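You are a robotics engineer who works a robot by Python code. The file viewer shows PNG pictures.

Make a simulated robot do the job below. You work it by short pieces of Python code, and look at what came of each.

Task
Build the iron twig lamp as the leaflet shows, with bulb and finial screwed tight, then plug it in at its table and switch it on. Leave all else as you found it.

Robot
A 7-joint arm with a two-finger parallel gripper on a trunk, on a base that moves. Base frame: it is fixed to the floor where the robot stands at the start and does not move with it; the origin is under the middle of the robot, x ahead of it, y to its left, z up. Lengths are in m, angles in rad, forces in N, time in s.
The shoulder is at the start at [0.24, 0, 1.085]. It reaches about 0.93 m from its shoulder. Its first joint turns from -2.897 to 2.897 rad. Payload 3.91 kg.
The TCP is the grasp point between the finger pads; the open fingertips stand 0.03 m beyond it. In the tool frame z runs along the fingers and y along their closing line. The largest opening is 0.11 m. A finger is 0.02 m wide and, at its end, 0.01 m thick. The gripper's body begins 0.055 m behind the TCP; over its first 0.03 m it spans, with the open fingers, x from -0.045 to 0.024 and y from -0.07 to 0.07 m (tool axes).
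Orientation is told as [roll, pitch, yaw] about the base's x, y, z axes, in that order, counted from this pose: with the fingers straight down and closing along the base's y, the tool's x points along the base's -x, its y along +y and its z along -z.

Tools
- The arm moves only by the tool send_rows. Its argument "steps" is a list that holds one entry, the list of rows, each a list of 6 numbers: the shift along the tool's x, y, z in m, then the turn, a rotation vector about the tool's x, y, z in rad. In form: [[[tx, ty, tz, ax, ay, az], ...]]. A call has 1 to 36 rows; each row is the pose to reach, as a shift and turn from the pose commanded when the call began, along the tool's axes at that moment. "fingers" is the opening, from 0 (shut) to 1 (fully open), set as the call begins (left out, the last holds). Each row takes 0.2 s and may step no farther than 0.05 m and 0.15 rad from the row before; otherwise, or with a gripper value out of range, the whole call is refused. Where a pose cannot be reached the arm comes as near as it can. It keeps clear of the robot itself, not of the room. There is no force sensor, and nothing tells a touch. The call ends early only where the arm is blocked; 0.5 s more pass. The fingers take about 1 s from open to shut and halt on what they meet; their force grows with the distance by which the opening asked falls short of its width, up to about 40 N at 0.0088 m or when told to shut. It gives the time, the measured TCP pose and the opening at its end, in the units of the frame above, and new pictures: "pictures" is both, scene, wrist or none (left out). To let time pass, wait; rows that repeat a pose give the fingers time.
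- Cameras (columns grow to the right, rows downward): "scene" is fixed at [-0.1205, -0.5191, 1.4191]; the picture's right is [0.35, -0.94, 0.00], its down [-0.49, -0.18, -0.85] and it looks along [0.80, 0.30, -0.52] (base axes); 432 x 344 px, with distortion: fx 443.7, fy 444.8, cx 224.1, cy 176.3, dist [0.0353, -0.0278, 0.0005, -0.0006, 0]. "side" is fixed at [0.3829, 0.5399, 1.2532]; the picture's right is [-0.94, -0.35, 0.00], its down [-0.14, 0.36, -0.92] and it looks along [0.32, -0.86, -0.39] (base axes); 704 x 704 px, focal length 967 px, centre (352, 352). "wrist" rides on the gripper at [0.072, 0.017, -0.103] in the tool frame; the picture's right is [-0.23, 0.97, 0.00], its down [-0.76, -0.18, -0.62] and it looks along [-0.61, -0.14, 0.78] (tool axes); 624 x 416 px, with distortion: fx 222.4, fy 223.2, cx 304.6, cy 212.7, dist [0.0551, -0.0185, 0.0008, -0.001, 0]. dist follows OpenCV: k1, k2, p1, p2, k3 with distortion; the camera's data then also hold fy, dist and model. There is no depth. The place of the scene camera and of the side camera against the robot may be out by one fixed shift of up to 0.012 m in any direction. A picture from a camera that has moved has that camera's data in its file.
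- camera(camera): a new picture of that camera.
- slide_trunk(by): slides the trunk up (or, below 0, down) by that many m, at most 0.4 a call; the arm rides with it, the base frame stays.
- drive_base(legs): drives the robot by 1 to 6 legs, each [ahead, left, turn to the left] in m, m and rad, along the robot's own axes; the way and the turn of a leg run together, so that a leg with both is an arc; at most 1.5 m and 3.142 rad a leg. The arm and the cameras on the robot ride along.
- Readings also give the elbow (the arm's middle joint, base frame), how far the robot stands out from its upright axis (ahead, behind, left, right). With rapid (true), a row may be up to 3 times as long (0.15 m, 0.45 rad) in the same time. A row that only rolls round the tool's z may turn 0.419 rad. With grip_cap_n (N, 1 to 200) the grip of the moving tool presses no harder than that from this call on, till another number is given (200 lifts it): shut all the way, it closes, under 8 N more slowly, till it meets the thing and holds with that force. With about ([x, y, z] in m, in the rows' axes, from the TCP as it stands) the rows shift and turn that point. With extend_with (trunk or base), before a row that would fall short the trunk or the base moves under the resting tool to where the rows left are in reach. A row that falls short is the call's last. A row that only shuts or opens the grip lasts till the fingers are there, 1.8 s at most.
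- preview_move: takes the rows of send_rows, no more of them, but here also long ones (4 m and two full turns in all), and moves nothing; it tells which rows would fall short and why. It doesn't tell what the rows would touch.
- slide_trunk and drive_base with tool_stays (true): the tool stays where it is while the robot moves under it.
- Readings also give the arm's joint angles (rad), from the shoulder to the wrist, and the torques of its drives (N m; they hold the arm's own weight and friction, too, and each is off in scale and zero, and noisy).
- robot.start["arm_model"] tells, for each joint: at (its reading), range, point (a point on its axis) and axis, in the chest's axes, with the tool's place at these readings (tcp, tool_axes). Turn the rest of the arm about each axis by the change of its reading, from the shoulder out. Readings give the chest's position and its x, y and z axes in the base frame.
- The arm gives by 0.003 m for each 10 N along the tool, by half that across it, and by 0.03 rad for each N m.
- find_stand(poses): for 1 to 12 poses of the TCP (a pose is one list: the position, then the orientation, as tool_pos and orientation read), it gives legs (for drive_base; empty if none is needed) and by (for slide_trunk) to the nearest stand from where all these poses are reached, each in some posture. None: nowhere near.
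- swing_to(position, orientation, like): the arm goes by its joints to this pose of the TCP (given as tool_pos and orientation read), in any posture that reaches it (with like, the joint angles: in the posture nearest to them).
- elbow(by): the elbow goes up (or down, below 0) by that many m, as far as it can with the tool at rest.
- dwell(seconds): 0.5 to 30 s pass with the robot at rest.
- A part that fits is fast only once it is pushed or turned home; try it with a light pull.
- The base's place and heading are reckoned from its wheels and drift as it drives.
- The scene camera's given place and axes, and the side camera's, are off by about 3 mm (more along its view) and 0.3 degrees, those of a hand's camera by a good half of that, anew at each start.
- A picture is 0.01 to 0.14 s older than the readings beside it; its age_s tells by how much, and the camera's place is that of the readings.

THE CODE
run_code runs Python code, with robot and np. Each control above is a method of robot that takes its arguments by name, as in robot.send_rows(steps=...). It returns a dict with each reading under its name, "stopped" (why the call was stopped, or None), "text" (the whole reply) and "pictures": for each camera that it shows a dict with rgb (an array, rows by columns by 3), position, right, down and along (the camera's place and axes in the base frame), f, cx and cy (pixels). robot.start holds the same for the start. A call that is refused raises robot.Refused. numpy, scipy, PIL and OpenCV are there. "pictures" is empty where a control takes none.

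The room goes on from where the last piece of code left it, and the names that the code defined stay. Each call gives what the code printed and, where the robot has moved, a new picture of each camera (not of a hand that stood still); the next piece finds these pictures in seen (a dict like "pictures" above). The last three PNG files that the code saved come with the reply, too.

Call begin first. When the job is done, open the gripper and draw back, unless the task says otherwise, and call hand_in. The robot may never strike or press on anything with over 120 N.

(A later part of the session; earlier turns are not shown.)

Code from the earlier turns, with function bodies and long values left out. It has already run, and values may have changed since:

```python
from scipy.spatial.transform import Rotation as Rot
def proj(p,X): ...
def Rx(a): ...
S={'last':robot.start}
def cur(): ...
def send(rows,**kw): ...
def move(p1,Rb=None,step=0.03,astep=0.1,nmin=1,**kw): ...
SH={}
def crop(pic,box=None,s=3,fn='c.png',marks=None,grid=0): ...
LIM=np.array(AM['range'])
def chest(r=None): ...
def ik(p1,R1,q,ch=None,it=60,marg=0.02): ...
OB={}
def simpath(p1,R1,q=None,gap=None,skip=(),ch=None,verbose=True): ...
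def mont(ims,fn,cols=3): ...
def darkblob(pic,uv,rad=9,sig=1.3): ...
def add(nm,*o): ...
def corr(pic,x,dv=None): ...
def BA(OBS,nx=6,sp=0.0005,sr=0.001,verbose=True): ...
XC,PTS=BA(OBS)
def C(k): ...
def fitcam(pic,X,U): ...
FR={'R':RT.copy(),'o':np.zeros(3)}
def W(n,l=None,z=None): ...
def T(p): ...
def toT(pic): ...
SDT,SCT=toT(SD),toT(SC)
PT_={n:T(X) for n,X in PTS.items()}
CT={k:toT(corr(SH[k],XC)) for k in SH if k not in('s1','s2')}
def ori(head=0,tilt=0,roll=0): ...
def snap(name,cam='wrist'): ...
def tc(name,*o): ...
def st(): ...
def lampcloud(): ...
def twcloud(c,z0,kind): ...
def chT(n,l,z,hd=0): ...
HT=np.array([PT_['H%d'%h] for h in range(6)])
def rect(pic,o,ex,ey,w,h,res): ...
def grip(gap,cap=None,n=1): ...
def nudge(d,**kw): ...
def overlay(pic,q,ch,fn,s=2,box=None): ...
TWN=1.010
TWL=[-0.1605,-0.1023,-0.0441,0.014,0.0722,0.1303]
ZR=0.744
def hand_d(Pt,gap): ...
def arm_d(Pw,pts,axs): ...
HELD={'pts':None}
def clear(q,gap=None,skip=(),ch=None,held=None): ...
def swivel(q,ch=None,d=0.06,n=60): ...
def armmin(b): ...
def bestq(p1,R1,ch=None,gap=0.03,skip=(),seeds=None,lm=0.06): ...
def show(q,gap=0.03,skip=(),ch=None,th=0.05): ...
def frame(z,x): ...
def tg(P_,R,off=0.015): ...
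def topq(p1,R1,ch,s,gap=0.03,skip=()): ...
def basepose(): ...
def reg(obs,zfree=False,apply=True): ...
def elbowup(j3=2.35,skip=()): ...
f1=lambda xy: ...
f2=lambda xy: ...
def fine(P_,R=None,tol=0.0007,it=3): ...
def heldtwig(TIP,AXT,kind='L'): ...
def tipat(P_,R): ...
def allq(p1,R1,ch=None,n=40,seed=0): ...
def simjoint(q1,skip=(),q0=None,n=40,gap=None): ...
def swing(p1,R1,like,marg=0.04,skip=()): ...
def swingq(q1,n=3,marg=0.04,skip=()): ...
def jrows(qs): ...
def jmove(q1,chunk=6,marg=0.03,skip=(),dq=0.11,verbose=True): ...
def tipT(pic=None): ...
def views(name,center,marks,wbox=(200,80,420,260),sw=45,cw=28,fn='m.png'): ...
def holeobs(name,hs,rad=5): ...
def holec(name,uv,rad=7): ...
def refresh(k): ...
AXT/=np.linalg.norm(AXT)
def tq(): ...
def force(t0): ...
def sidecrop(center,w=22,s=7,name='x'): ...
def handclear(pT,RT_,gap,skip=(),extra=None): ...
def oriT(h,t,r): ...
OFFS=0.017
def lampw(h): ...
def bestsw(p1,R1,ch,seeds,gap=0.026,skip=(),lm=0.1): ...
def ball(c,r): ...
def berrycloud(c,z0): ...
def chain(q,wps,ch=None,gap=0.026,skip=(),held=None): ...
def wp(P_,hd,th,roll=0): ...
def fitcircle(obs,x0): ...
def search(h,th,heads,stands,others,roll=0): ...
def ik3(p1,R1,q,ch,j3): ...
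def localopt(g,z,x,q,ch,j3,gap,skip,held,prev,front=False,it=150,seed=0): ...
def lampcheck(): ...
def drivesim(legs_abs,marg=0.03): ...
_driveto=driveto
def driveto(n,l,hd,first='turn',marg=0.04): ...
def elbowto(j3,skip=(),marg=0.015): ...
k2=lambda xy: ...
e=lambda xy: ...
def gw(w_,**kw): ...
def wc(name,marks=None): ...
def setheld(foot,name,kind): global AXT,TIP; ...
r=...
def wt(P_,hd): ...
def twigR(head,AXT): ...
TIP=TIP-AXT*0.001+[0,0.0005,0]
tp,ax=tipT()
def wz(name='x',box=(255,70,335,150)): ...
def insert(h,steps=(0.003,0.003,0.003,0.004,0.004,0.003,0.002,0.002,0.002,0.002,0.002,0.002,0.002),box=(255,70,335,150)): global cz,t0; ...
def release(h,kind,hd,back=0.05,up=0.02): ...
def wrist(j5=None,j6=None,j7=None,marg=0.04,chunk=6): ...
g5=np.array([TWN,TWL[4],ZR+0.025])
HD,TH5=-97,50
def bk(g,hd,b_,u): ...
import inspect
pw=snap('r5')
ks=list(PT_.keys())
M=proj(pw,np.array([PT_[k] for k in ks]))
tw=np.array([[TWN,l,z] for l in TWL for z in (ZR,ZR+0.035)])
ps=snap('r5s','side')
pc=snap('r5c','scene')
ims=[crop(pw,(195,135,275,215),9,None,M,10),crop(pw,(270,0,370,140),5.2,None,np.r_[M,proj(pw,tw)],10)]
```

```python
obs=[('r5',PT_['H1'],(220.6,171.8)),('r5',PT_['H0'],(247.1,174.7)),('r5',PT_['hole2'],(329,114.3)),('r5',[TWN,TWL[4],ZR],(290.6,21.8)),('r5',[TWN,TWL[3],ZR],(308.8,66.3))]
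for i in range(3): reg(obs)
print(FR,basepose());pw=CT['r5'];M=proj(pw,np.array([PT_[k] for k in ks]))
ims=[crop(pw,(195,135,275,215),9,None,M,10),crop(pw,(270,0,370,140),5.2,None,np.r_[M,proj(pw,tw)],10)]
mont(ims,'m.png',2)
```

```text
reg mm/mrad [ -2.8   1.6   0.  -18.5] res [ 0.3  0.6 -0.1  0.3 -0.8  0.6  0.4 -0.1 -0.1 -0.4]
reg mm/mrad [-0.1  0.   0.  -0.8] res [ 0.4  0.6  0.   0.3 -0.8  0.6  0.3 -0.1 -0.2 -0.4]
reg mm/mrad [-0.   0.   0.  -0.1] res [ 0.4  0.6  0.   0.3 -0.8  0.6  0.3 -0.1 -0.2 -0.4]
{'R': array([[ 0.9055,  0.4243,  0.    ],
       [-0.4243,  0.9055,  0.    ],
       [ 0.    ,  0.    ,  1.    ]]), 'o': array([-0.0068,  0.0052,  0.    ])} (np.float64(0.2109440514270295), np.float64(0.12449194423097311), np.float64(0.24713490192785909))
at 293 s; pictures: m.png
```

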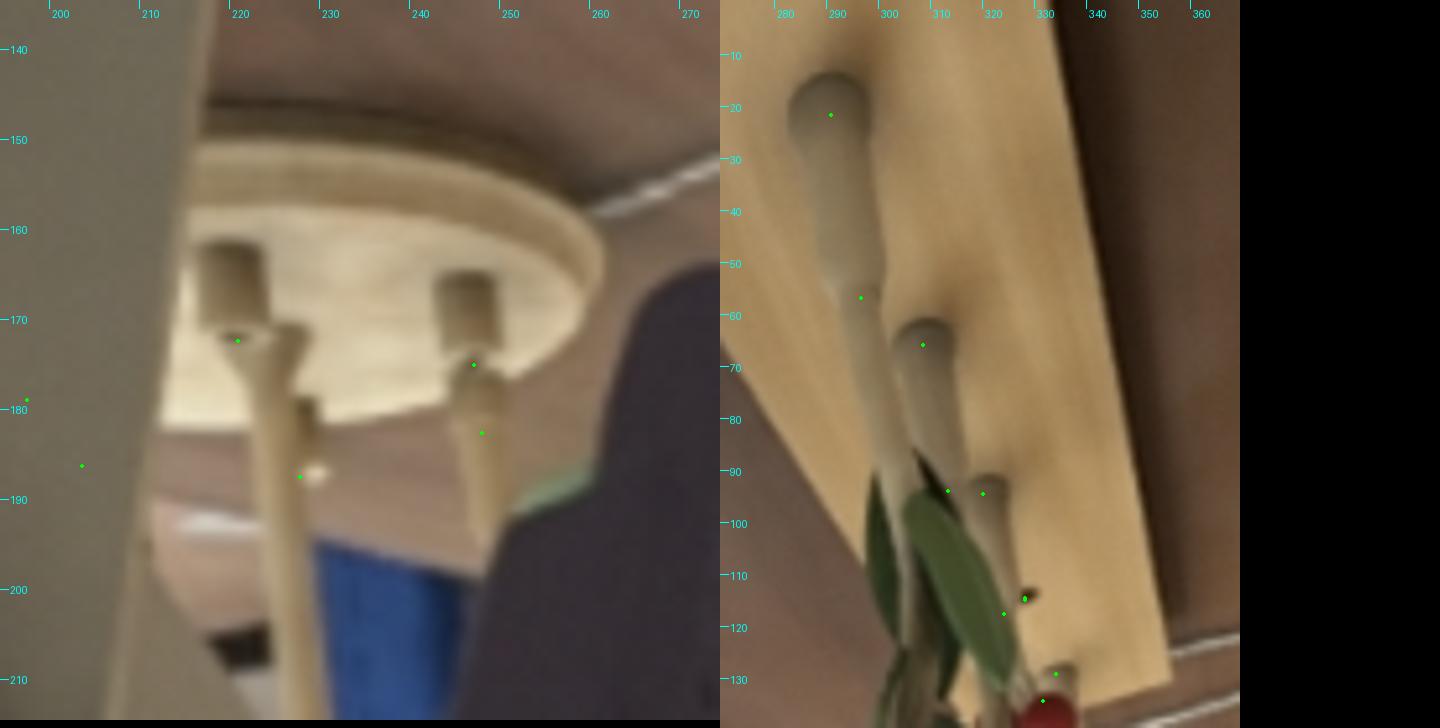

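```python
q=np.array(S['last']['joint angles']);print(T(cur()[0]),q,OFFS,TIP,AXT)
g5=np.array([TWN,TWL[4],ZR+0.024]);HD=-97
qs=chain(q,[wp(bk(g5,HD,0.055,0.07),HD,50),wp(bk(g5,HD,0.04,0.025),HD,50),wp(g5,HD,50)],skip=['rack2'])
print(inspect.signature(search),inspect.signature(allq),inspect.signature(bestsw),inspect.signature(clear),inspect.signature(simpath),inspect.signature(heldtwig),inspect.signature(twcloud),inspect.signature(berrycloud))
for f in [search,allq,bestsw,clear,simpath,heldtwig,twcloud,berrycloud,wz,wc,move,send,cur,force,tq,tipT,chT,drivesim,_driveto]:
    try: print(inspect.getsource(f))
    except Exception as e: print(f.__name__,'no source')
```

```text
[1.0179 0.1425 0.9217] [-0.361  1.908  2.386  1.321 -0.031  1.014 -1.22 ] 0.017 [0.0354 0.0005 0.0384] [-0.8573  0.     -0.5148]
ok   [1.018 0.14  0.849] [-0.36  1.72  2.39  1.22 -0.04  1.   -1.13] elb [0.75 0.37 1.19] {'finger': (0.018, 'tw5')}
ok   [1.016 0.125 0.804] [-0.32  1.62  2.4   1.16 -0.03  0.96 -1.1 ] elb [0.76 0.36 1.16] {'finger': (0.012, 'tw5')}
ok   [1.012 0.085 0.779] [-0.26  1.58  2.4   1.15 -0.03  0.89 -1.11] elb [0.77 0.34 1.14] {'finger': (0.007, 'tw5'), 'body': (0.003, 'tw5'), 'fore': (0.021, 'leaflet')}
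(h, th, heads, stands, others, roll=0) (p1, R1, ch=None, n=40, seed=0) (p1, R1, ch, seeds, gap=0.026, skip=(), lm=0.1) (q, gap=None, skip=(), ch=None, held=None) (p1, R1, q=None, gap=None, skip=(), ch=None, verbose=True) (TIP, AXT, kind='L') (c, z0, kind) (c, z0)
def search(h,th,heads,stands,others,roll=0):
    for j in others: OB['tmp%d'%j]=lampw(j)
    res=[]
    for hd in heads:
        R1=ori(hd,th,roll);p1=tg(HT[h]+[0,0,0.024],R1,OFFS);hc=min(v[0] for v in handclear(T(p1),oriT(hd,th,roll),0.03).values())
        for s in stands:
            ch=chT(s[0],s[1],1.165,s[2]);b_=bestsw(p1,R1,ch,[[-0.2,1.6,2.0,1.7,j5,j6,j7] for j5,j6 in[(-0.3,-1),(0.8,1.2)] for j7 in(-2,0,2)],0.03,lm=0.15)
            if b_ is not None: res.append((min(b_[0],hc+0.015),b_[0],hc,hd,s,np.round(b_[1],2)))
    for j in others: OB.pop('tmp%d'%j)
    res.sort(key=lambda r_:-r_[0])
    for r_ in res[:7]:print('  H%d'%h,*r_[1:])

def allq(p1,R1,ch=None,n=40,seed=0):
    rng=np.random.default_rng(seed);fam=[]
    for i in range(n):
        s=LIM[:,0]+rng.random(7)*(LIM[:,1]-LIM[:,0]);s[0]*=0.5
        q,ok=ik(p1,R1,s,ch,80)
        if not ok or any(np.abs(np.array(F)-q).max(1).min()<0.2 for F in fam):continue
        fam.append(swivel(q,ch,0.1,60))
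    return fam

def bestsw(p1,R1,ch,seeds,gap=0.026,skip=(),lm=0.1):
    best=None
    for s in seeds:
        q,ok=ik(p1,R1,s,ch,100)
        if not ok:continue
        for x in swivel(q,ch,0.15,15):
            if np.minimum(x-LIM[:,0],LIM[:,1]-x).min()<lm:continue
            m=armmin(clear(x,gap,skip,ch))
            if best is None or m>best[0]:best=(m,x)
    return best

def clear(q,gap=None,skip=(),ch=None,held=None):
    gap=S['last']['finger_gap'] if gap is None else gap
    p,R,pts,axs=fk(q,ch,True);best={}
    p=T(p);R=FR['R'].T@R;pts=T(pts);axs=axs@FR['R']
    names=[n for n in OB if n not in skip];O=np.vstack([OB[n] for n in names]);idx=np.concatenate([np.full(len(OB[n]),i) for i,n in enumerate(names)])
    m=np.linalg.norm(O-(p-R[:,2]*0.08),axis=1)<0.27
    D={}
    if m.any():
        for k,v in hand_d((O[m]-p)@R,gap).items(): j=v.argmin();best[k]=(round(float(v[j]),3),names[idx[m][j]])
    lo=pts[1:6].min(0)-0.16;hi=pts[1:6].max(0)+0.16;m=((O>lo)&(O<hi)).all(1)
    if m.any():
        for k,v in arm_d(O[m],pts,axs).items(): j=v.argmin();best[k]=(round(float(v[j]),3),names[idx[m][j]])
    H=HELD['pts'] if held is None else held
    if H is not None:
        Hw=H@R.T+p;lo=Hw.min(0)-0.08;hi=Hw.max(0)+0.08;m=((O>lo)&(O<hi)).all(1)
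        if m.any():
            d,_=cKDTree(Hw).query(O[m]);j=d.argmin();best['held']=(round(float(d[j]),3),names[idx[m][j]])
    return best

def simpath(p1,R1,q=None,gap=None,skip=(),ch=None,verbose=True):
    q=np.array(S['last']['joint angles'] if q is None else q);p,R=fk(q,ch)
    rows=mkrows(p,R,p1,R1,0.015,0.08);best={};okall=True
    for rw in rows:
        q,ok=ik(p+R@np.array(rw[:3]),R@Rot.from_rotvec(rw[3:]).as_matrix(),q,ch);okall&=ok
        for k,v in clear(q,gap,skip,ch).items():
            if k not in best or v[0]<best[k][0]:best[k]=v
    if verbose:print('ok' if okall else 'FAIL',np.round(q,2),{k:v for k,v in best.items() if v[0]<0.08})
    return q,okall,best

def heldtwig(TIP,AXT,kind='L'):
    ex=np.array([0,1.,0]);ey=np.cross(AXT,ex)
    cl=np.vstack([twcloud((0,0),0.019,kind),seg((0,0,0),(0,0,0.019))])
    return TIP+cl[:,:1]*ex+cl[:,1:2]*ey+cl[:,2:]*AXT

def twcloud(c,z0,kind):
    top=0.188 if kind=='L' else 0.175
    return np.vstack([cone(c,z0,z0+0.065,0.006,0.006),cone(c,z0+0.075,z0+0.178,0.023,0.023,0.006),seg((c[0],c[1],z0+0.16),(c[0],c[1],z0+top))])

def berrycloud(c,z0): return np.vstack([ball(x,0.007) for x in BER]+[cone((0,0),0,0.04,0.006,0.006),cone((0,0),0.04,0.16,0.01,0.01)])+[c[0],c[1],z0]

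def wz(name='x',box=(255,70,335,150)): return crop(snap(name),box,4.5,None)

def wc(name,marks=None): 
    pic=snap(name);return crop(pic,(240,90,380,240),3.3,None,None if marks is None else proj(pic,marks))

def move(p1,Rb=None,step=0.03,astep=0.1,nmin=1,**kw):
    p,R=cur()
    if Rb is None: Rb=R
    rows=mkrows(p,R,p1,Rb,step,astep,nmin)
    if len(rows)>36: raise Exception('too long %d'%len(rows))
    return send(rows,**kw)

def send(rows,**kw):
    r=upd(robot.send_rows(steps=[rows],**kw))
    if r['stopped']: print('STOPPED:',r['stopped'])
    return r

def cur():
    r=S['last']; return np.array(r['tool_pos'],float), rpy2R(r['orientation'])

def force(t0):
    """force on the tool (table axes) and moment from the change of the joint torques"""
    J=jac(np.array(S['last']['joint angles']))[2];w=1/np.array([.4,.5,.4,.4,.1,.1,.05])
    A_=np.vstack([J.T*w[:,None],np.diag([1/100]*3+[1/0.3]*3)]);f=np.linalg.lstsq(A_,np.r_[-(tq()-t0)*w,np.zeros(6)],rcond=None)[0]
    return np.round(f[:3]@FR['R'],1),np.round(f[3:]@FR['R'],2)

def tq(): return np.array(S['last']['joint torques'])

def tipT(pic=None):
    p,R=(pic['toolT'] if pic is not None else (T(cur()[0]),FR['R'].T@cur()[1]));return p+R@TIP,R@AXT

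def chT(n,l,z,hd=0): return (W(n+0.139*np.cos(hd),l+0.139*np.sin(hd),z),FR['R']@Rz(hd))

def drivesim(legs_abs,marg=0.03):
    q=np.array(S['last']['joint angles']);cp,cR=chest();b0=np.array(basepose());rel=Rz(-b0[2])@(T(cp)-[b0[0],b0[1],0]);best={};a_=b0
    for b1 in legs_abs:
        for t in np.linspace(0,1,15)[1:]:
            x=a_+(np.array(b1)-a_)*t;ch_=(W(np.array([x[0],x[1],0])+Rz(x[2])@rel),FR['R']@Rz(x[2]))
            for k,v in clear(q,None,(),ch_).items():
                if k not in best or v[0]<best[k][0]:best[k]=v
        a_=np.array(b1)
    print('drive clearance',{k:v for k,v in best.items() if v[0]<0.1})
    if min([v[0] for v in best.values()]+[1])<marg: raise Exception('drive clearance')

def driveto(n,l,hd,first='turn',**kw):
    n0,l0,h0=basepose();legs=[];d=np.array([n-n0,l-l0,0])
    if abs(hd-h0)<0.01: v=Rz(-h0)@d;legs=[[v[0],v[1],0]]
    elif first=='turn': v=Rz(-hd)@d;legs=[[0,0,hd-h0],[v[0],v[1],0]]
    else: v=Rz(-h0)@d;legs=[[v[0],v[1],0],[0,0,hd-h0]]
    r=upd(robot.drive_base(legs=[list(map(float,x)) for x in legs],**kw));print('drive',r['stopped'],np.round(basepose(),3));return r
at 293 s; pictures: none, as the robot has not moved
```

```python
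gw(wp(bk(g5,HD,0.055,0.07),HD,50),skip=['rack2'],marg=0.008)
gw(wp(bk(g5,HD,0.04,0.025),HD,50),skip=['rack2'],marg=0.008)
robot.dwell(seconds=0.5)
pw=snap('p5a');mk=np.array([[TWN,TWL[4],ZR],[TWN,TWL[4],ZR+0.024],[TWN,TWL[4],ZR+0.035],[TWN,TWL[3],ZR]])
crop(pw,(220,20,420,260),4,'m.png',proj(pw,mk),20)
```

```text
[1.017 0.14  0.851] [-0.424, 1.656, 2.246, 1.216, 0.159, 1.012, -1.241] {'finger': (0.019, 'tw5')}
[1.018 0.125 0.802] [-0.384, 1.559, 2.257, 1.157, 0.176, 0.967, -1.208] {'finger': (0.02, 'tw5'), 'fore': (0.023, 'leaflet')}
at 295 s; pictures: scene, wrist, side, m.png
```

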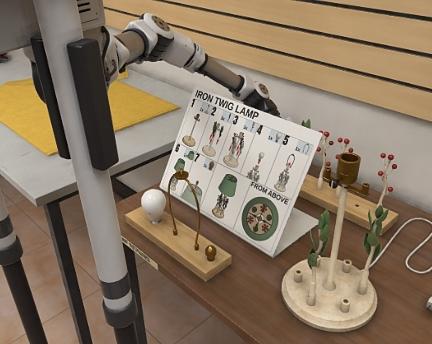

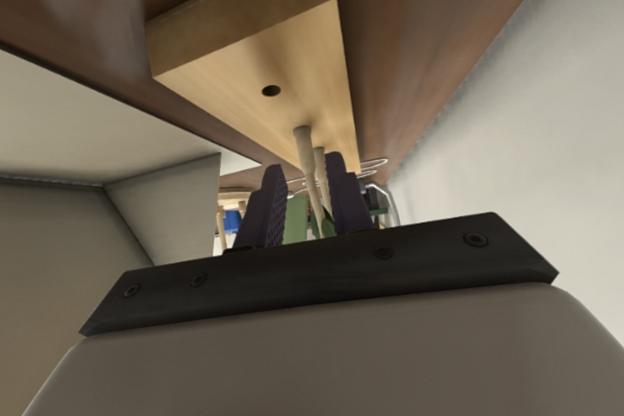

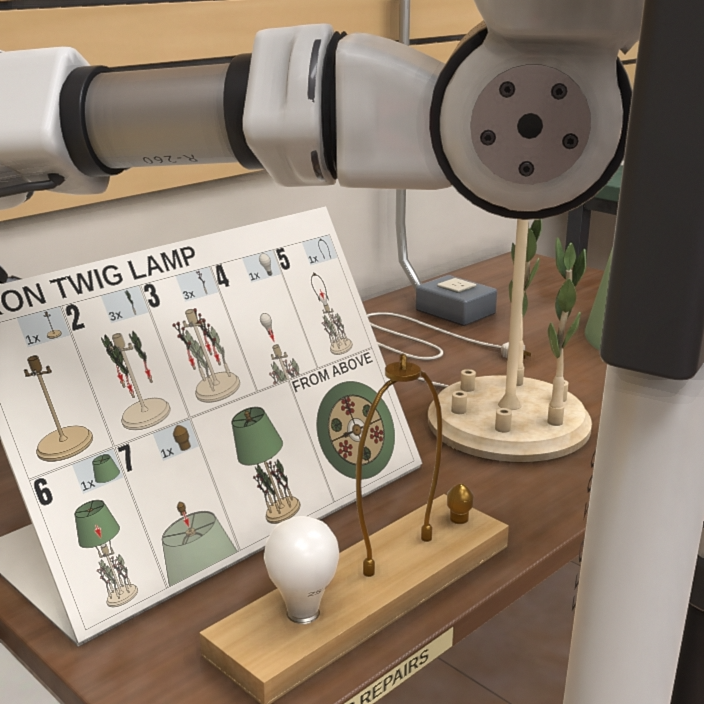

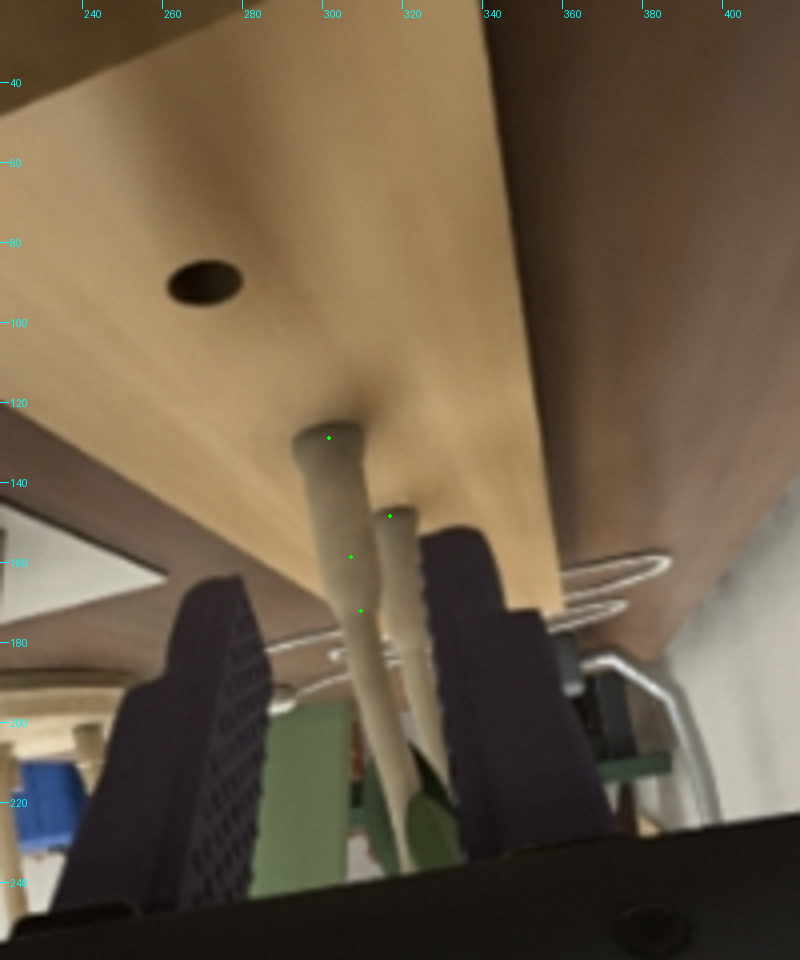

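```python
q=np.array(S['last']['joint angles']);print(np.round(proj(pw,PT_['hole6']),1))
qs=chain(q,[wp(g5,HD,50)],skip=['rack2'])
for x in swivel(q,None,0.1,6): print(np.round(x,2),{k:v for k,v in clear(x).items() if v[0]<0.06})
```

```text
[271.4  94. ]
ok   [1.012 0.085 0.779] [-0.33  1.52  2.26  1.16  0.18  0.9  -1.22] elb [0.76 0.36 1.12] {'finger': (0.007, 'tw5'), 'body': (0.003, 'tw5'), 'fore': (0.006, 'leaflet')}
[-0.49  1.39  1.96  1.16  0.6   1.04 -1.43] {'finger': (0.02, 'tw5'), 'body': (0.043, 'tw5'), 'fore': (-0.012, 'leaflet')}
[-0.47  1.42  2.01  1.16  0.53  1.02 -1.39] {'finger': (0.02, 'tw5'), 'body': (0.043, 'tw5'), 'fore': (-0.006, 'leaflet')}
[-0.46  1.45  2.06  1.16  0.46  1.01 -1.36] {'finger': (0.02, 'tw5'), 'body': (0.043, 'tw5'), 'fore': (-0.0, 'leaflet')}
[-0.44  1.48  2.11  1.16  0.39  0.99 -1.32] {'finger': (0.02, 'tw5'), 'body': (0.043, 'tw5'), 'fore': (0.006, 'leaflet')}
[-0.42  1.51  2.16  1.16  0.32  0.98 -1.28] {'finger': (0.02, 'tw5'), 'body': (0.043, 'tw5'), 'fore': (0.012, 'leaflet')}
[-0.4   1.53  2.21  1.16  0.25  0.97 -1.25] {'finger': (0.02, 'tw5'), 'body': (0.043, 'tw5'), 'fore': (0.018, 'leaflet')}
[-0.38  1.56  2.26  1.16  0.18  0.97 -1.21] {'finger': (0.02, 'tw5'), 'body': (0.043, 'tw5'), 'fore': (0.023, 'leaflet')}
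[-0.36  1.58  2.31  1.16  0.1   0.96 -1.17] {'finger': (0.02, 'tw5'), 'body': (0.043, 'tw5'), 'fore': (0.029, 'leaflet')}
[-0.34  1.61  2.36  1.16  0.03  0.96 -1.13] {'finger': (0.02, 'tw5'), 'body': (0.043, 'tw5'), 'fore': (0.033, 'leaflet')}
[-0.32  1.63  2.41  1.16 -0.04  0.96 -1.09] {'finger': (0.02, 'tw5'), 'body': (0.043, 'tw5'), 'fore': (0.037, 'leaflet')}
[-0.29  1.65  2.46  1.16 -0.11  0.96 -1.05] {'finger': (0.02, 'tw5'), 'body': (0.043, 'tw5'), 'fore': (0.041, 'leaflet')}
[-0.27  1.67  2.51  1.16 -0.18  0.97 -1.02] {'finger': (0.02, 'tw5'), 'body': (0.043, 'tw5'), 'fore': (0.045, 'leaflet')}
at 295 s; pictures: none, as the robot has not moved
```

```python
elbowto(2.6,skip=['rack2','tw5'])
q=np.array(S['last']['joint angles']);print(T(cur()[0]))
gw(wp(bk(g5,HD,0.02,0.01),HD,50),skip=['rack2','tw5'],marg=0.015)
gw(wp(g5,HD,50),skip=['rack2','tw5'],marg=0.015,step=0.012)
fine(wp(g5,HD,50)[0],ori(HD,50,0))
robot.dwell(seconds=0.5)
pw=snap('p5b');print(pw['toolT'][0],wp(g5,HD,50)[0])
crop(pw,(220,60,420,260),4,'m.png',proj(pw,mk),20)
```

```text
elbow by 0.037 min clearance 0.023 [-0.25  1.68  2.54  1.16 -0.22  0.97 -0.99]
   None [-0.265, 1.667, 2.515, 1.154, -0.188, 0.967, -1.007]
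elbow by 0.002 min clearance 0.045 [-0.25  1.67  2.54  1.15 -0.22  0.97 -0.99]
[1.0174 0.1233 0.8028]
[1.016 0.106 0.789] [-0.25, 1.656, 2.492, 1.164, -0.168, 0.939, -1.035] {}
[1.01  0.086 0.778] [-0.246, 1.648, 2.456, 1.203, -0.133, 0.888, -1.066] {'fore': (0.025, 'leaflet')}
[1.0117 0.0855 0.7804] [1.0116 0.0851 0.7789]
at 300 s; pictures: scene, wrist, side, m.png
```

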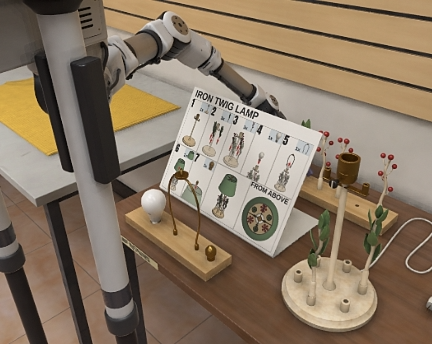

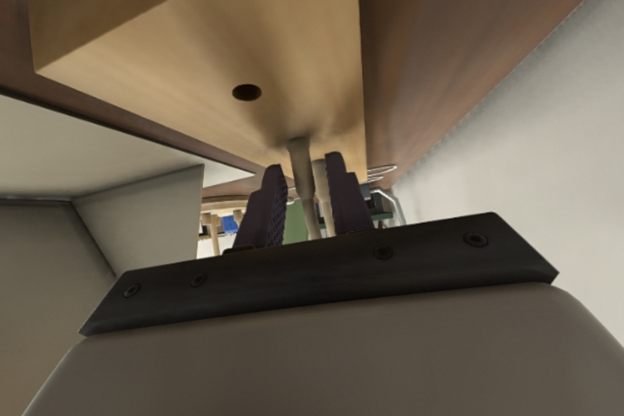

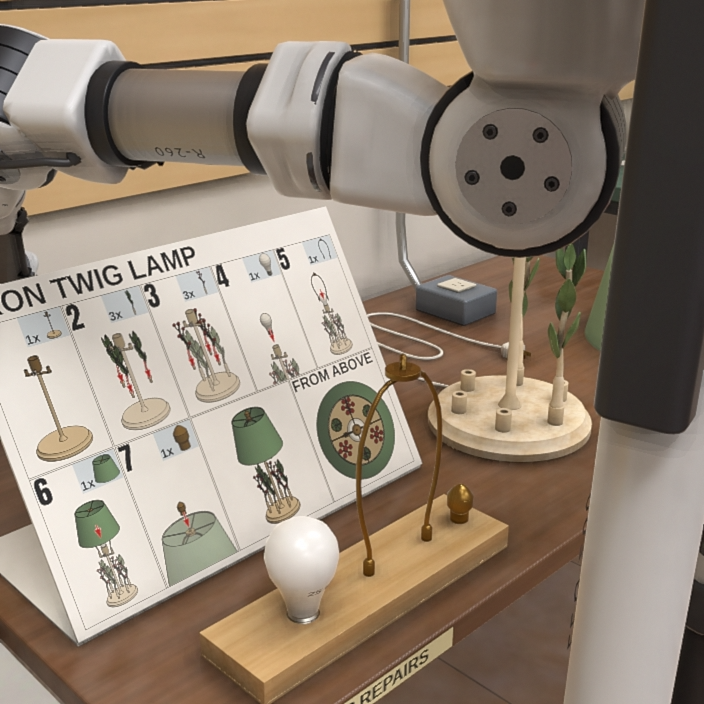

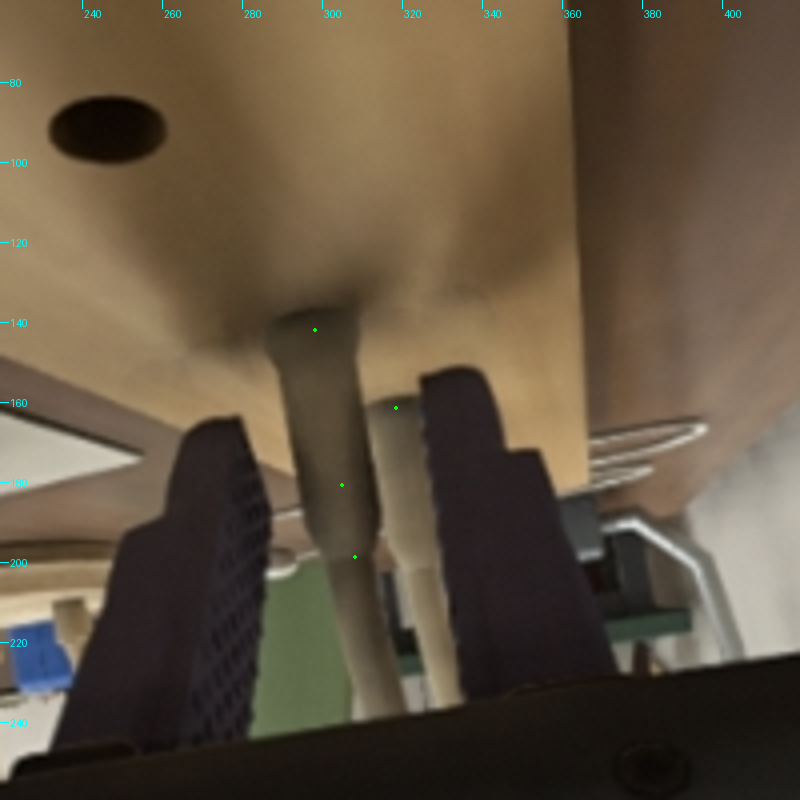

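```python
def pickup(l,kind,key,name):
    r=grip(0,cap=5);print(r['finger_gap']);r=grip(0,cap=35,n=3);print(r['finger_gap'])
    snap(name);setheld([TWN,l,ZR],name,kind);OB.pop(key)
    box=(250,60,370,240);ims=[crop(CT[name],box,3,None)];t0=tq()
    for dz in(0.005,0.008,0.015):
        nudge([0,0,dz],step=0.005);F=force(t0)[0];print(dz,F,S['last']['finger_gap']);pic=snap(name+'u');p,R=pic['toolT']
        ims.append(crop(pic,box,3,None,proj(pic,np.array([p+R@TIP,p+R@(TIP+AXT*0.018),p+R@(TIP+AXT*0.053)]))))
        if abs(F[2])>12: print('pull high');break
    mont(ims,'m.png',4)
pickup(TWL[4],'L','tw5','p5c')
```

```text
0.0121
0.0108
TIP [0.0332 0.     0.0452] [-0.7675  0.     -0.641 ]
0.005 [-0.5  0.2  0.2] 0.0108
0.008 [ 0.2 -0.3 -1.2] 0.0108
0.015 [ 0.1 -0.2 -1.3] 0.0108
at 305 s; pictures: scene, wrist, side, m.png
```

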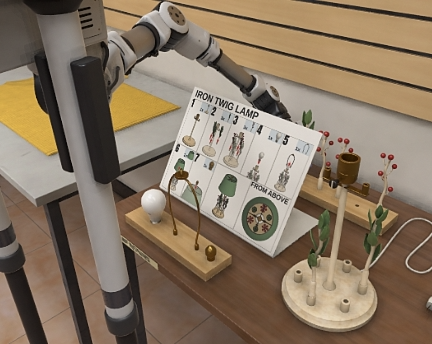

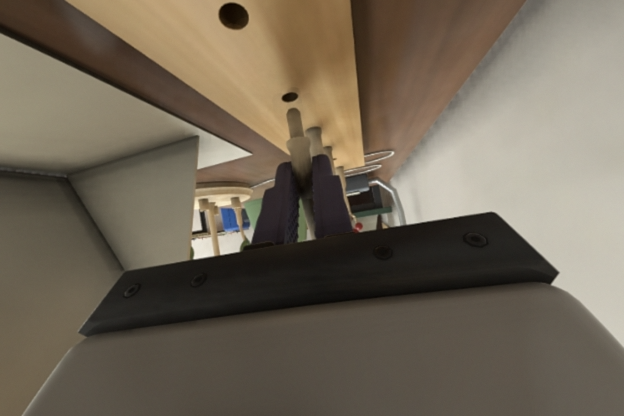

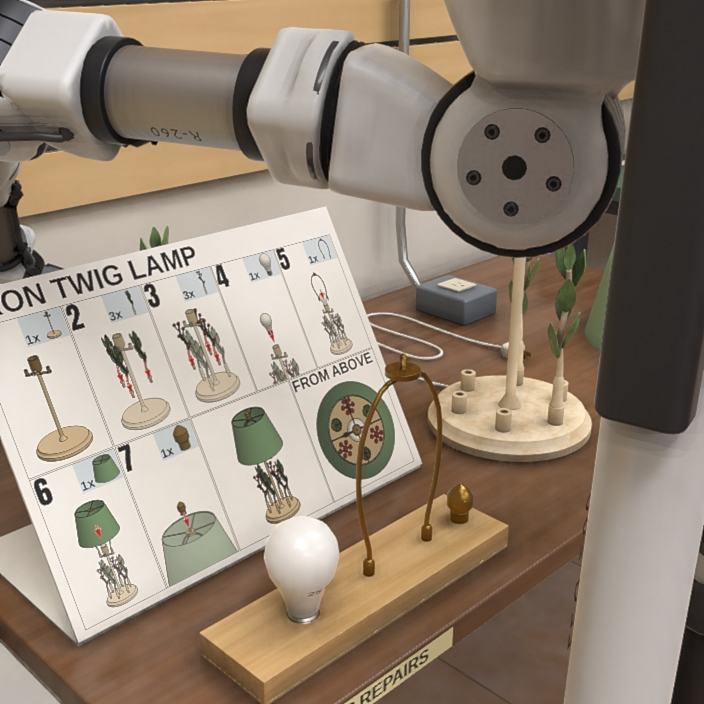

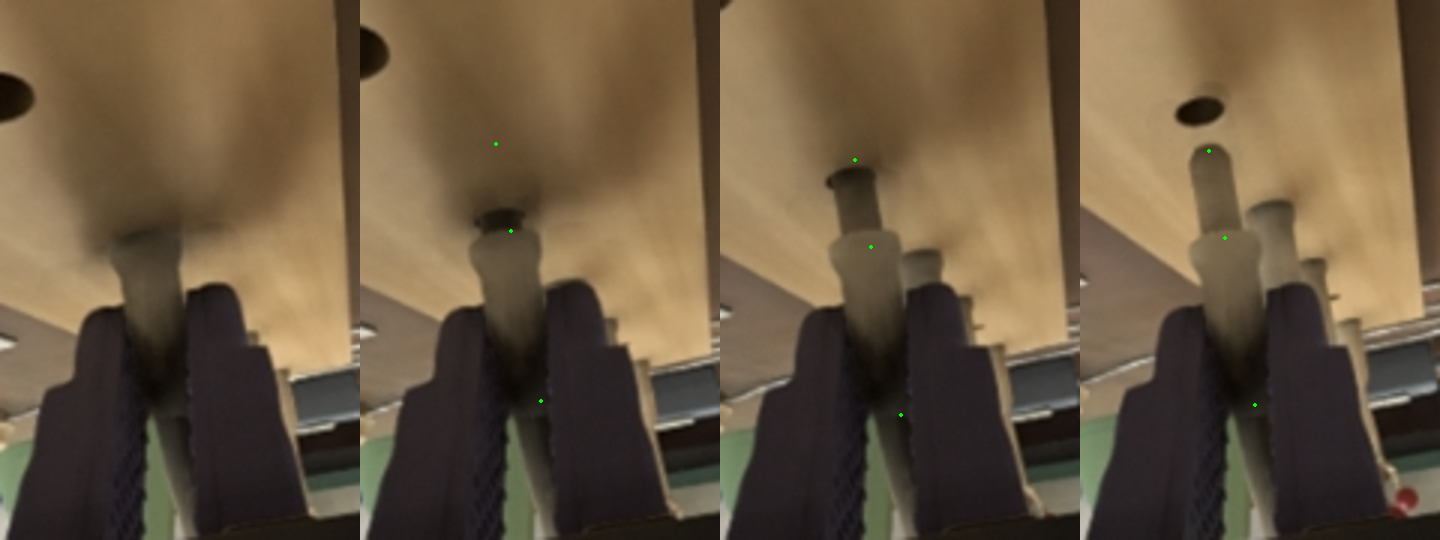

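```python
r=robot.camera(camera='wrist');print([k for k in r.keys()]);print(r['tool_pos'],S['last']['tool_pos'])
q=np.array(S['last']['joint angles']);print(chest()[0],basepose())
tp=tipT()[0];print(tp)
for hd in(-135,-150,-165,180,165):
    print('hd',hd,handclear(*[(wt(HT[1]+[0,0,-0.018],hd)[0]),FR['R'].T@wt(HT[1],hd)[1]],0.027))
for hd in(-150,-165,180):
    print('hd',hd)
    chain(q,[wt([1.01,0.085,0.80],-97),wt([1.0,0.085,0.97],-97),wt([0.95,-0.13,0.99],-120),wt([0.83,-0.156,0.97],hd),wt([0.81,-0.156,0.80],hd),wt(HT[1]+[0.03,0,0.008],hd),wt(HT[1]+[0,0,0.006],hd),wt(HT[1]+[0,0,-0.018],hd)],gap=0.011,held=HELD['pts'],skip=['rack2'])
```

```text
['stopped', 'text', 'taken', 'pictures']
Traceback (most recent call last):
  File "code109", line 1, in <module>
    r=robot.camera(camera='wrist');print([k for k in r.keys()]);print(r['tool_pos'],S['last']['tool_pos'])
                                                                      ~^^^^^^^^^^^^
KeyError: 'tool_pos'
at 305 s; pictures: none, as the robot has not moved
```

```python
def camR(pic): return np.c_[pic['right'],pic['down'],pic['along']]
Ms=[]
for k in SH:
    if 'tool' in SH[k]:
        p,R=SH[k]['tool'];Ms.append(np.r_[R.T@(np.array(SH[k]['position'])-p),Rot.from_matrix(R.T@camR(SH[k])).as_rotvec()])
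Ms=np.array(Ms);MM=np.median(Ms,0);print(len(Ms),MM,np.median(np.abs(Ms-MM),0))
def tool_from(pic):
    R=camR(pic)@Rot.from_rotvec(MM[3:]).as_matrix().T;R=Rot.from_matrix(R).as_matrix();return np.array(pic['position'])-R@MM[:3],R
def snap(name,cam='wrist'):
    pic=dict(robot.camera(camera=cam)['pictures'][cam]);p,R=cur()
    if cam=='wrist':
        p,R=tool_from(pic);SH[name]=pic;pic['tool']=(p,R);pic['q']=S['last']['joint angles'];q=toT(corr(pic,XC))
    else:
        q=dict(SDT if cam=='side' else SCT);q['rgb']=pic['rgb']
    q['toolT']=(T(p),FR['R'].T@R);CT[name]=q;return q
for k in('p5b','p5c','p5cu'): print(k,tool_from(SH[k])[0]-SH[k]['tool'][0])
q=np.array(S['last']['joint angles']);print(chest()[0],basepose())
for hd in(-135,-150,-165,180,165):
    print('hd',hd,{k:v for k,v in handclear(*[(wt(HT[1]+[0,0,-0.018],hd)[0]),FR['R'].T@wt(HT[1],hd)[1]],0.027).items() if v[0]<0.05})
for hd in(-150,-165,180):
    print('hd',hd)
    chain(q,[wt([1.01,0.085,0.80],-97),wt([1.0,0.085,0.97],-97),wt([0.95,-0.13,0.99],-120),wt([0.83,-0.156,0.97],hd),wt([0.81,-0.156,0.80],hd),wt(HT[1]+[0.03,0,0.008],hd),wt(HT[1]+[0,0,0.006],hd),wt(HT[1]+[0,0,-0.018],hd)],gap=0.011,held=HELD['pts'],skip=['rack2'])
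```

```text
67 [ 0.0726  0.0168 -0.1039 -0.4779 -0.6024  1.7232] [0.0006 0.0009 0.0008 0.0013 0.0013 0.0009]
p5b [-0.0011 -0.0012 -0.0014]
p5c [-0.0012 -0.0012 -0.0015]
p5cu [-0.0002  0.0002  0.0011]
[0.3761 0.0032 1.1397] (np.float64(0.21103460587782996), np.float64(0.12453436935843583), np.float64(0.24713490192785909))
hd -135 {'finger': (0.031, 'leaflet'), 'body': (-0.012, 'leaflet'), 'cam': (0.03, 'leaflet'), 'wrist': (-0.026, 'leaflet')}
hd -150 {'finger': (0.034, 'lamp'), 'body': (-0.014, 'leaflet'), 'wrist': (0.003, 'leaflet')}
hd -165 {'finger': (0.029, 'lamp'), 'body': (0.004, 'leaflet'), 'wrist': (0.035, 'leaflet')}
hd 180 {'finger': (0.028, 'lamp'), 'body': (0.026, 'leaflet'), 'wrist': (0.031, 'tw1')}
hd 165 {'finger': (0.029, 'lamp'), 'body': (0.014, 'T5'), 'wrist': (0.041, 'tw1')}
hd -150
ok   [1.012 0.098 0.854] [-0.32  1.82  2.4   1.33 -0.13  0.92 -1.14] elb [0.76 0.35 1.2 ] {'held': (0.013, 'tw4')}
ok   [1.002 0.098 1.024] [-0.4   2.14  2.29  1.47 -0.21  1.05 -1.29] elb [0.71 0.35 1.32] {'finger': (0.03, 'tw4'), 'held': (0.024, 'tw4')}
ok   [ 0.957 -0.118  1.044] [ 0.03  2.08  2.25  1.3  -0.13  1.15 -1.38] elb [0.77 0.23 1.3 ] {}
ok   [ 0.842 -0.149  1.024] [ 0.14  2.07  2.2   1.42  0.    1.33 -1.18] elb [0.77 0.19 1.29] {}
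ok   [ 0.822 -0.149  0.854] [ 0.2   1.8   2.33  1.41  0.11  1.11 -1.05] elb [0.8  0.18 1.2 ] {'body': (-0.013, 'leaflet'), 'cam': (0.026, 'tw3'), 'wrist': (0.019, 'leaflet'), 'fore': (0.031, 'tw3')}
ok   [ 0.79  -0.149  0.831] [ 0.19  1.78  2.34  1.51  0.12  1.01 -1.05] elb [0.8  0.18 1.19] {'body': (-0.01, 'leaflet'), 'wrist': (0.014, 'leaflet'), 'fore': (0.003, 'leaflet'), 'held': (0.031, 'lamp')}
ok   [ 0.76  -0.149  0.829] [ 0.18  1.8   2.34  1.61  0.12  0.93 -1.06] elb [0.8  0.18 1.2 ] {'body': (-0.016, 'leaflet'), 'wrist': (-0.007, 'leaflet'), 'fore': (-0.023, 'leaflet'), 'held': (0.016, 'lamp')}
ok   [ 0.76  -0.149  0.805] [ 0.19  1.76  2.36  1.58  0.14  0.92 -1.04] elb [0.8  0.18 1.18] {'body': (-0.015, 'leaflet'), 'wrist': (-0.002, 'leaflet'), 'fore': (-0.022, 'leaflet'), 'held': (0.025, 'lamp')}
hd -165
ok   [1.012 0.098 0.854] [-0.32  1.82  2.4   1.33 -0.13  0.92 -1.14] elb [0.76 0.35 1.2 ] {'held': (0.013, 'tw4')}
ok   [1.002 0.098 1.024] [-0.4   2.14  2.29  1.47 -0.21  1.05 -1.29] elb [0.71 0.35 1.32] {'finger': (0.03, 'tw4'), 'held': (0.024, 'tw4')}
ok   [ 0.957 -0.118  1.044] [ 0.03  2.08  2.25  1.3  -0.13  1.15 -1.38] elb [0.77 0.23 1.3 ] {}
ok   [ 0.843 -0.153  1.024] [ 0.25  2.    2.21  1.25  0.1   1.56 -1.06] elb [0.78 0.16 1.27] {}
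ok   [ 0.823 -0.153  0.854] [ 0.3   1.75  2.32  1.24  0.21  1.35 -0.95] elb [0.8  0.14 1.18] {'body': (0.008, 'leaflet'), 'cam': (0.006, 'tw1'), 'wrist': (0.034, 'tw1')}
ok   [ 0.791 -0.153  0.831] [ 0.29  1.74  2.33  1.35  0.22  1.24 -0.96] elb [0.8  0.14 1.18] {'body': (0.007, 'leaflet'), 'cam': (0.017, 'tw1'), 'fore': (0.019, 'leaflet'), 'held': (0.031, 'lamp')}
ok   [ 0.761 -0.153  0.829] [ 0.28  1.76  2.33  1.46  0.22  1.16 -0.98] elb [0.8  0.15 1.18] {'finger': (0.034, 'lamp'), 'body': (0.002, 'leaflet'), 'wrist': (0.028, 'leaflet'), 'fore': (-0.003, 'leaflet'), 'held': (0.016, 'lamp')}
ok   [ 0.761 -0.153  0.805] [ 0.29  1.72  2.35  1.42  0.24  1.15 -0.96] elb [0.8  0.14 1.17] {'finger': (0.034, 'lamp'), 'body': (0.003, 'leaflet'), 'wrist': (0.031, 'leaflet'), 'fore': (-0.011, 'leaflet'), 'held': (0.025, 'lamp')}
hd 180
ok   [1.012 0.098 0.854] [-0.32  1.82  2.4   1.33 -0.13  0.92 -1.14] elb [0.76 0.35 1.2 ] {'held': (0.013, 'tw4')}
ok   [1.002 0.098 1.024] [-0.4   2.14  2.29  1.47 -0.21  1.05 -1.29] elb [0.71 0.35 1.32] {'finger': (0.03, 'tw4'), 'held': (0.024, 'tw4')}
ok   [ 0.957 -0.118  1.044] [ 0.03  2.08  2.25  1.3  -0.13  1.15 -1.38] elb [0.77 0.23 1.3 ] {}
ok   [ 0.843 -0.156  1.024] [ 0.37  1.95  2.21  1.09  0.2   1.78 -0.92] elb [0.78 0.12 1.25] {}
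ok   [ 0.823 -0.156  0.854] [ 0.41  1.7   2.31  1.08  0.32  1.56 -0.82] elb [0.8  0.1  1.16] {'body': (0.026, 'leaflet'), 'cam': (-0.004, 'tw1'), 'wrist': (0.015, 'tw1'), 'fore': (0.022, 'tw1')}
ok   [ 0.792 -0.156  0.831] [ 0.4   1.69  2.32  1.2   0.33  1.45 -0.84] elb [0.8  0.11 1.16] {'body': (0.026, 'leaflet'), 'cam': (0.019, 'tw1'), 'wrist': (0.016, 'tw1'), 'fore': (0.016, 'tw1'), 'held': (0.031, 'lamp')}
ok   [ 0.762 -0.156  0.829] [ 0.38  1.72  2.32  1.32  0.32  1.36 -0.87] elb [0.8  0.11 1.17] {'body': (0.026, 'leaflet'), 'wrist': (0.024, 'tw1'), 'fore': (0.011, 'leaflet'), 'held': (0.016, 'lamp')}
ok   [ 0.762 -0.156  0.805] [ 0.39  1.68  2.34  1.28  0.34  1.35 -0.85] elb [0.8  0.11 1.15] {'finger': (0.034, 'lamp'), 'body': (0.026, 'leaflet'), 'wrist': (0.031, 'tw1'), 'fore': (-0.004, 'leaflet'), 'held': (0.025, 'lamp')}
at 305 s; pictures: none, as the robot has not moved
```

```python
import time
t_=time.time()
HP=HELD['pts'];HELD['pts']=None
res=[]
for hd in(180,172):
    P1,R1=wt(HT[1]+[0,0,-0.018],hd)
    for s in[(0.21,0.125,0.247),(0.21,0.05,0.1),(0.21,0.0,0),(0.21,-0.08,0),(0.21,-0.15,0),(0.21,-0.25,0)]:
        ch=chT(s[0],s[1],1.165,s[2]);q0,ok=ik(W(P1),R1,[0.39,1.68,2.34,1.28,0.34,1.35,-0.85],ch,100)
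        if not ok: print(hd,s,'no');continue
        out=[]
        for x in swivel(q0,ch,0.3,5):
            c_=clear(x,0.027,(),ch);m=min((v[0],k,v[1]) for k,v in c_.items() if k in('fore','upper','wrist','elbow'))
            out.append((round(x[2],2),m[0],m[1][:2]+'-'+m[2][:4]))
        print(hd,s,out[2:])
HELD['pts']=HP;print(time.time()-t_, c_)
```

```text
180 (0.21, 0.125, 0.247) [(np.float64(1.86), -0.029, 'fo-leaf'), (np.float64(2.03), -0.018, 'fo-leaf'), (np.float64(2.19), -0.011, 'fo-leaf'), (np.float64(2.36), -0.003, 'fo-leaf'), (np.float64(2.52), 0.006, 'fo-leaf')]
180 (0.21, 0.05, 0.1) [(np.float64(2.0), -0.021, 'fo-leaf'), (np.float64(2.14), -0.011, 'fo-leaf'), (np.float64(2.29), 0.0, 'fo-leaf'), (np.float64(2.44), 0.011, 'fo-leaf')]
180 (0.21, 0.0, 0) [(np.float64(2.07), -0.021, 'fo-leaf'), (np.float64(2.21), -0.008, 'fo-leaf'), (np.float64(2.36), 0.006, 'fo-leaf'), (np.float64(2.5), 0.019, 'fo-leaf')]
180 (0.21, -0.08, 0) [(np.float64(2.12), -0.025, 'fo-leaf'), (np.float64(2.25), -0.007, 'fo-leaf'), (np.float64(2.4), 0.009, 'fo-leaf'), (np.float64(2.55), 0.024, 'fo-leaf')]
180 (0.21, -0.15, 0) [(np.float64(2.11), -0.022, 'fo-leaf'), (np.float64(2.25), -0.007, 'fo-leaf'), (np.float64(2.39), 0.009, 'fo-leaf'), (np.float64(2.54), 0.025, 'fo-leaf')]
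180 (0.21, -0.25, 0) [(np.float64(2.22), 0.004, 'fo-leaf'), (np.float64(2.37), 0.015, 'fo-leaf'), (np.float64(2.52), 0.028, 'fo-leaf')]
172 (0.21, 0.125, 0.247) [(np.float64(1.84), -0.032, 'fo-leaf'), (np.float64(2.01), -0.02, 'fo-leaf'), (np.float64(2.19), -0.007, 'fo-leaf'), (np.float64(2.36), 0.006, 'fo-leaf'), (np.float64(2.53), 0.019, 'fo-leaf')]
172 (0.21, 0.05, 0.1) [(np.float64(1.98), -0.021, 'fo-leaf'), (np.float64(2.13), -0.007, 'fo-leaf'), (np.float64(2.29), 0.009, 'fo-leaf'), (np.float64(2.44), 0.024, 'fo-leaf')]
172 (0.21, 0.0, 0) [(np.float64(2.07), -0.019, 'fo-leaf'), (np.float64(2.21), 0.001, 'fo-leaf'), (np.float64(2.35), 0.019, 'fo-leaf'), (np.float64(2.51), 0.031, 'fo-tw1')]
172 (0.21, -0.08, 0) [(np.float64(2.11), -0.016, 'fo-leaf'), (np.float64(2.25), 0.005, 'fo-leaf'), (np.float64(2.39), 0.024, 'fo-leaf'), (np.float64(2.55), 0.031, 'fo-tw1')]
172 (0.21, -0.15, 0) [(np.float64(2.11), -0.01, 'fo-leaf'), (np.float64(2.25), 0.007, 'fo-leaf'), (np.float64(2.39), 0.026, 'fo-leaf'), (np.float64(2.54), 0.031, 'fo-tw1')]
172 (0.21, -0.25, 0) [(np.float64(2.22), 0.018, 'fo-leaf'), (np.float64(2.36), 0.031, 'fo-tw1'), (np.float64(2.52), 0.031, 'fo-tw1')]
0.8424341678619385 {'finger': (0.029, 'lamp'), 'body': (0.019, 'T5'), 'cam': (0.075, 'table'), 'wrist': (0.032, 'tw1'), 'upper': (0.157, 'lamp'), 'elbow': (0.167, 'lamp'), 'fore': (0.031, 'tw1')}
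at 305 s; pictures: none, as the robot has not moved
```

```python
pic=snap('h5');p,R=pic['toolT']
mkh=lambda pic:proj(pic,np.array([pic['toolT'][0]+pic['toolT'][1]@(TIP+AXT*s) for s in(0,0.018,0.053)]))
crop(pic,(260,85,340,205),7,'a.png',mkh(pic),10)
q=np.array(S['last']['joint angles'])
qs=chain(q,[wt([1.01,0.09,0.80],-97),wt([1.0,0.09,1.02],-97),wt([0.93,0.09,1.04],-150)],gap=0.011,held=HELD['pts'],skip=['rack2'])
ch=chT(0.21,-0.10,1.165,0);hd=174
P1,R1=wt([0.80,-0.156,1.02],hd);q0,ok=ik(W(P1),R1,qs[-1],ch,100);print(ok,q0)
Q=swivel(q0,ch,0.1,30);print([round(x[2],2) for x in Q])
for j3 in(2.4,2.6):
    q1=Q[int(np.argmin([abs(x[2]-j3) for x in Q]))]
    chain(q1,[wt([0.775,-0.156,1.0],hd),wt([0.775,-0.156,0.88],hd),wt([0.775,-0.156,0.78],hd),wt(HT[1]+[0,0,0.006],hd),wt(HT[1]+[0,0,-0.018],hd)],ch=ch,gap=0.011,held=HELD['pts'])
```

```text
ok   [1.012 0.103 0.854] [-0.32  1.82  2.41  1.33 -0.13  0.93 -1.14] elb [0.76 0.36 1.2 ] {'held': (0.014, 'tw4')}
ok   [1.002 0.103 1.074] [-0.49  2.14  2.12  1.45 -0.08  1.11 -1.44] elb [0.7  0.37 1.32] {'held': (0.029, 'tw4')}
ok   [0.942 0.097 1.094] [-0.25  2.04  2.08  1.17  0.2   1.83 -1.02] elb [0.75 0.31 1.29] {'wrist': (0.026, 'wall'), 'fore': (0.025, 'wall')}
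True [-0.6018  2.1442  2.0303  1.7023  0.4466  1.8084 -0.6555]
[np.float64(1.7), np.float64(1.76), np.float64(1.81), np.float64(1.86), np.float64(1.92), np.float64(1.97), np.float64(2.03)]
ok   [ 0.788 -0.157  1.054] [-0.63  2.14  2.03  1.8   0.46  1.73 -0.68] elb [0.72 0.06 1.35] {}
ok   [ 0.788 -0.157  0.934] [-0.55  1.93  2.19  1.77  0.62  1.57 -0.67] elb [0.76 0.05 1.27] {'finger': (0.034, 'lamp'), 'body': (0.034, 'leaflet'), 'held': (0.032, 'lamp')}
ok   [ 0.788 -0.157  0.834] [-0.48  1.75  2.31  1.65  0.74  1.47 -0.64] elb [0.78 0.04 1.2 ] {'body': (0.03, 'leaflet'), 'wrist': (0.022, 'tw1'), 'fore': (0.02, 'tw1'), 'held': (0.032, 'lamp')}
ok   [ 0.762 -0.157  0.829] [-0.5   1.75  2.32  1.74  0.75  1.41 -0.68] elb [0.78 0.05 1.21] {'body': (0.02, 'T5'), 'wrist': (0.03, 'tw1'), 'fore': (0.029, 'tw1'), 'held': (0.015, 'lamp')}
ok   [ 0.762 -0.157  0.805] [-0.48  1.7   2.35  1.7   0.78  1.39 -0.67] elb [0.78 0.04 1.19] {'finger': (0.034, 'lamp'), 'body': (0.02, 'T5'), 'wrist': (0.031, 'tw1'), 'fore': (0.015, 'leaflet'), 'held': (0.025, 'lamp')}
ok   [ 0.788 -0.157  1.054] [-0.63  2.14  2.03  1.8   0.46  1.73 -0.68] elb [0.72 0.06 1.35] {}
ok   [ 0.788 -0.157  0.934] [-0.55  1.93  2.19  1.77  0.62  1.57 -0.67] elb [0.76 0.05 1.27] {'finger': (0.034, 'lamp'), 'body': (0.034, 'leaflet'), 'held': (0.032, 'lamp')}
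ok   [ 0.788 -0.157  0.834] [-0.48  1.75  2.31  1.65  0.74  1.47 -0.64] elb [0.78 0.04 1.2 ] {'body': (0.03, 'leaflet'), 'wrist': (0.022, 'tw1'), 'fore': (0.02, 'tw1'), 'held': (0.032, 'lamp')}
ok   [ 0.762 -0.157  0.829] [-0.5   1.75  2.32  1.74  0.75  1.41 -0.68] elb [0.78 0.05 1.21] {'body': (0.02, 'T5'), 'wrist': (0.03, 'tw1'), 'fore': (0.029, 'tw1'), 'held': (0.015, 'lamp')}
ok   [ 0.762 -0.157  0.805] [-0.48  1.7   2.35  1.7   0.78  1.39 -0.67] elb [0.78 0.04 1.19] {'finger': (0.034, 'lamp'), 'body': (0.02, 'T5'), 'wrist': (0.031, 'tw1'), 'fore': (0.015, 'leaflet'), 'held': (0.025, 'lamp')}
at 305 s; pictures: a.png
```

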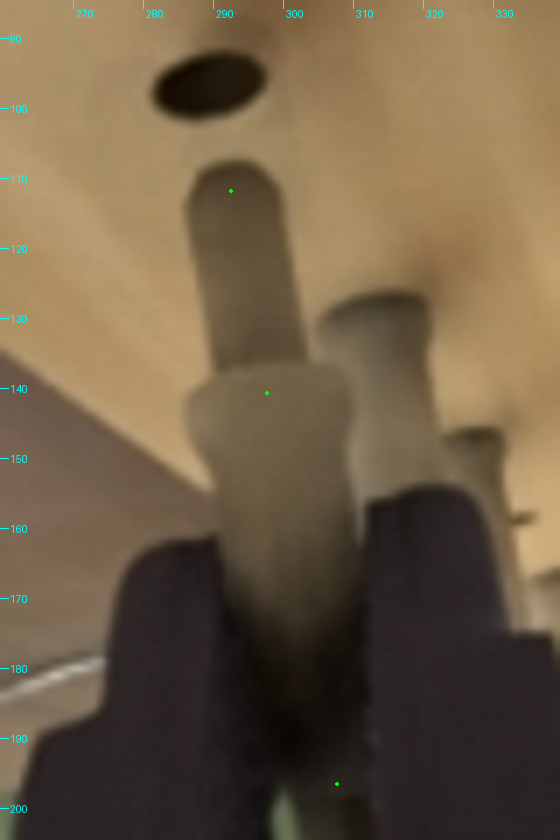

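```python
chA=chT(0.211,0.1245,1.14,0.247);print(chA,chest())
for zc in(1.14,1.165):
  chA=chT(0.211,0.1245,zc,0.247)
  for P_ in(HT[1]+[0,0,-0.018],[0.775,-0.156,0.78]):
    P1,R1=wt(P_,173);q0,ok=ik(W(P1),R1,[0.39,1.68,2.34,1.28,0.34,1.35,-0.85],chA,100)
    for x in swivel(q0,chA,0.25,8)[8:]:
        c_=clear(x,0.027,(),chA);print(np.round(x,2),{k:v for k,v in c_.items() if v[0]<0.04 and k not in('finger','held')})
    print()
print(LIM)
```

```text
(array([0.3735, 0.002 , 1.14  ]), array([[ 0.9818,  0.19  ,  0.    ],
       [-0.19  ,  0.9818,  0.    ],
       [ 0.    ,  0.    ,  1.    ]])) (array([0.3761, 0.0032, 1.1397]), array([[ 0.9816,  0.1908,  0.    ],
       [-0.1908,  0.9816,  0.    ],
       [ 0.    ,  0.    ,  1.    ]]))
[ 0.52  1.73  2.49  1.22  0.23  1.41 -0.69] {'body': (0.019, 'T5'), 'wrist': (0.031, 'tw1'), 'fore': (0.013, 'leaflet')}


[ 0.53  1.67  2.5   1.17  0.24  1.4  -0.68] {'body': (0.019, 'T5'), 'wrist': (0.031, 'tw1'), 'fore': (0.015, 'leaflet')}


[[-2.8623  2.8623]
 [-1.1519  2.1642]
 [-2.5656  2.5656]
 [ 0.0349  2.5656]
 [-2.8623  2.8623]
 [-2.0071  2.0071]
 [-3.002   3.002 ]]
at 305 s; pictures: none, as the robot has not moved
```

```python
gw(wt([1.008,0.092,0.80],-97),skip=['rack2'],marg=0.008,step=0.02)
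gw(wt([1.0,0.10,1.0],-97),marg=0.01)
gw(wt([0.90,0.12,1.08],-110))
driveto(0.205,-0.15,0.0,first='turn')
print(tipT(),S['last']['joint angles'],chest()[0])
```

```text
[1.01  0.104 0.855] [-0.408, 1.709, 2.234, 1.319, 0.131, 0.93, -1.288] {'held': (0.03, 'tw4')}
[1.003 0.113 1.054] [-0.567, 1.962, 1.939, 1.449, 0.19, 1.105, -1.581] {}
[0.903 0.135 1.137] [-0.806, 1.911, 1.573, 1.672, 0.372, 1.342, -1.714] {}
drive clearance {}
drive None [ 0.204 -0.148  0.002]
(array([ 0.8714, -0.3176,  1.0825]), array([-0.0032,  0.0021,  1.    ])) [-0.806, 1.911, 1.574, 1.672, 0.37, 1.34, -1.714] [ 0.2438 -0.2732  1.1495]
at 313 s; pictures: scene, wrist, side
```

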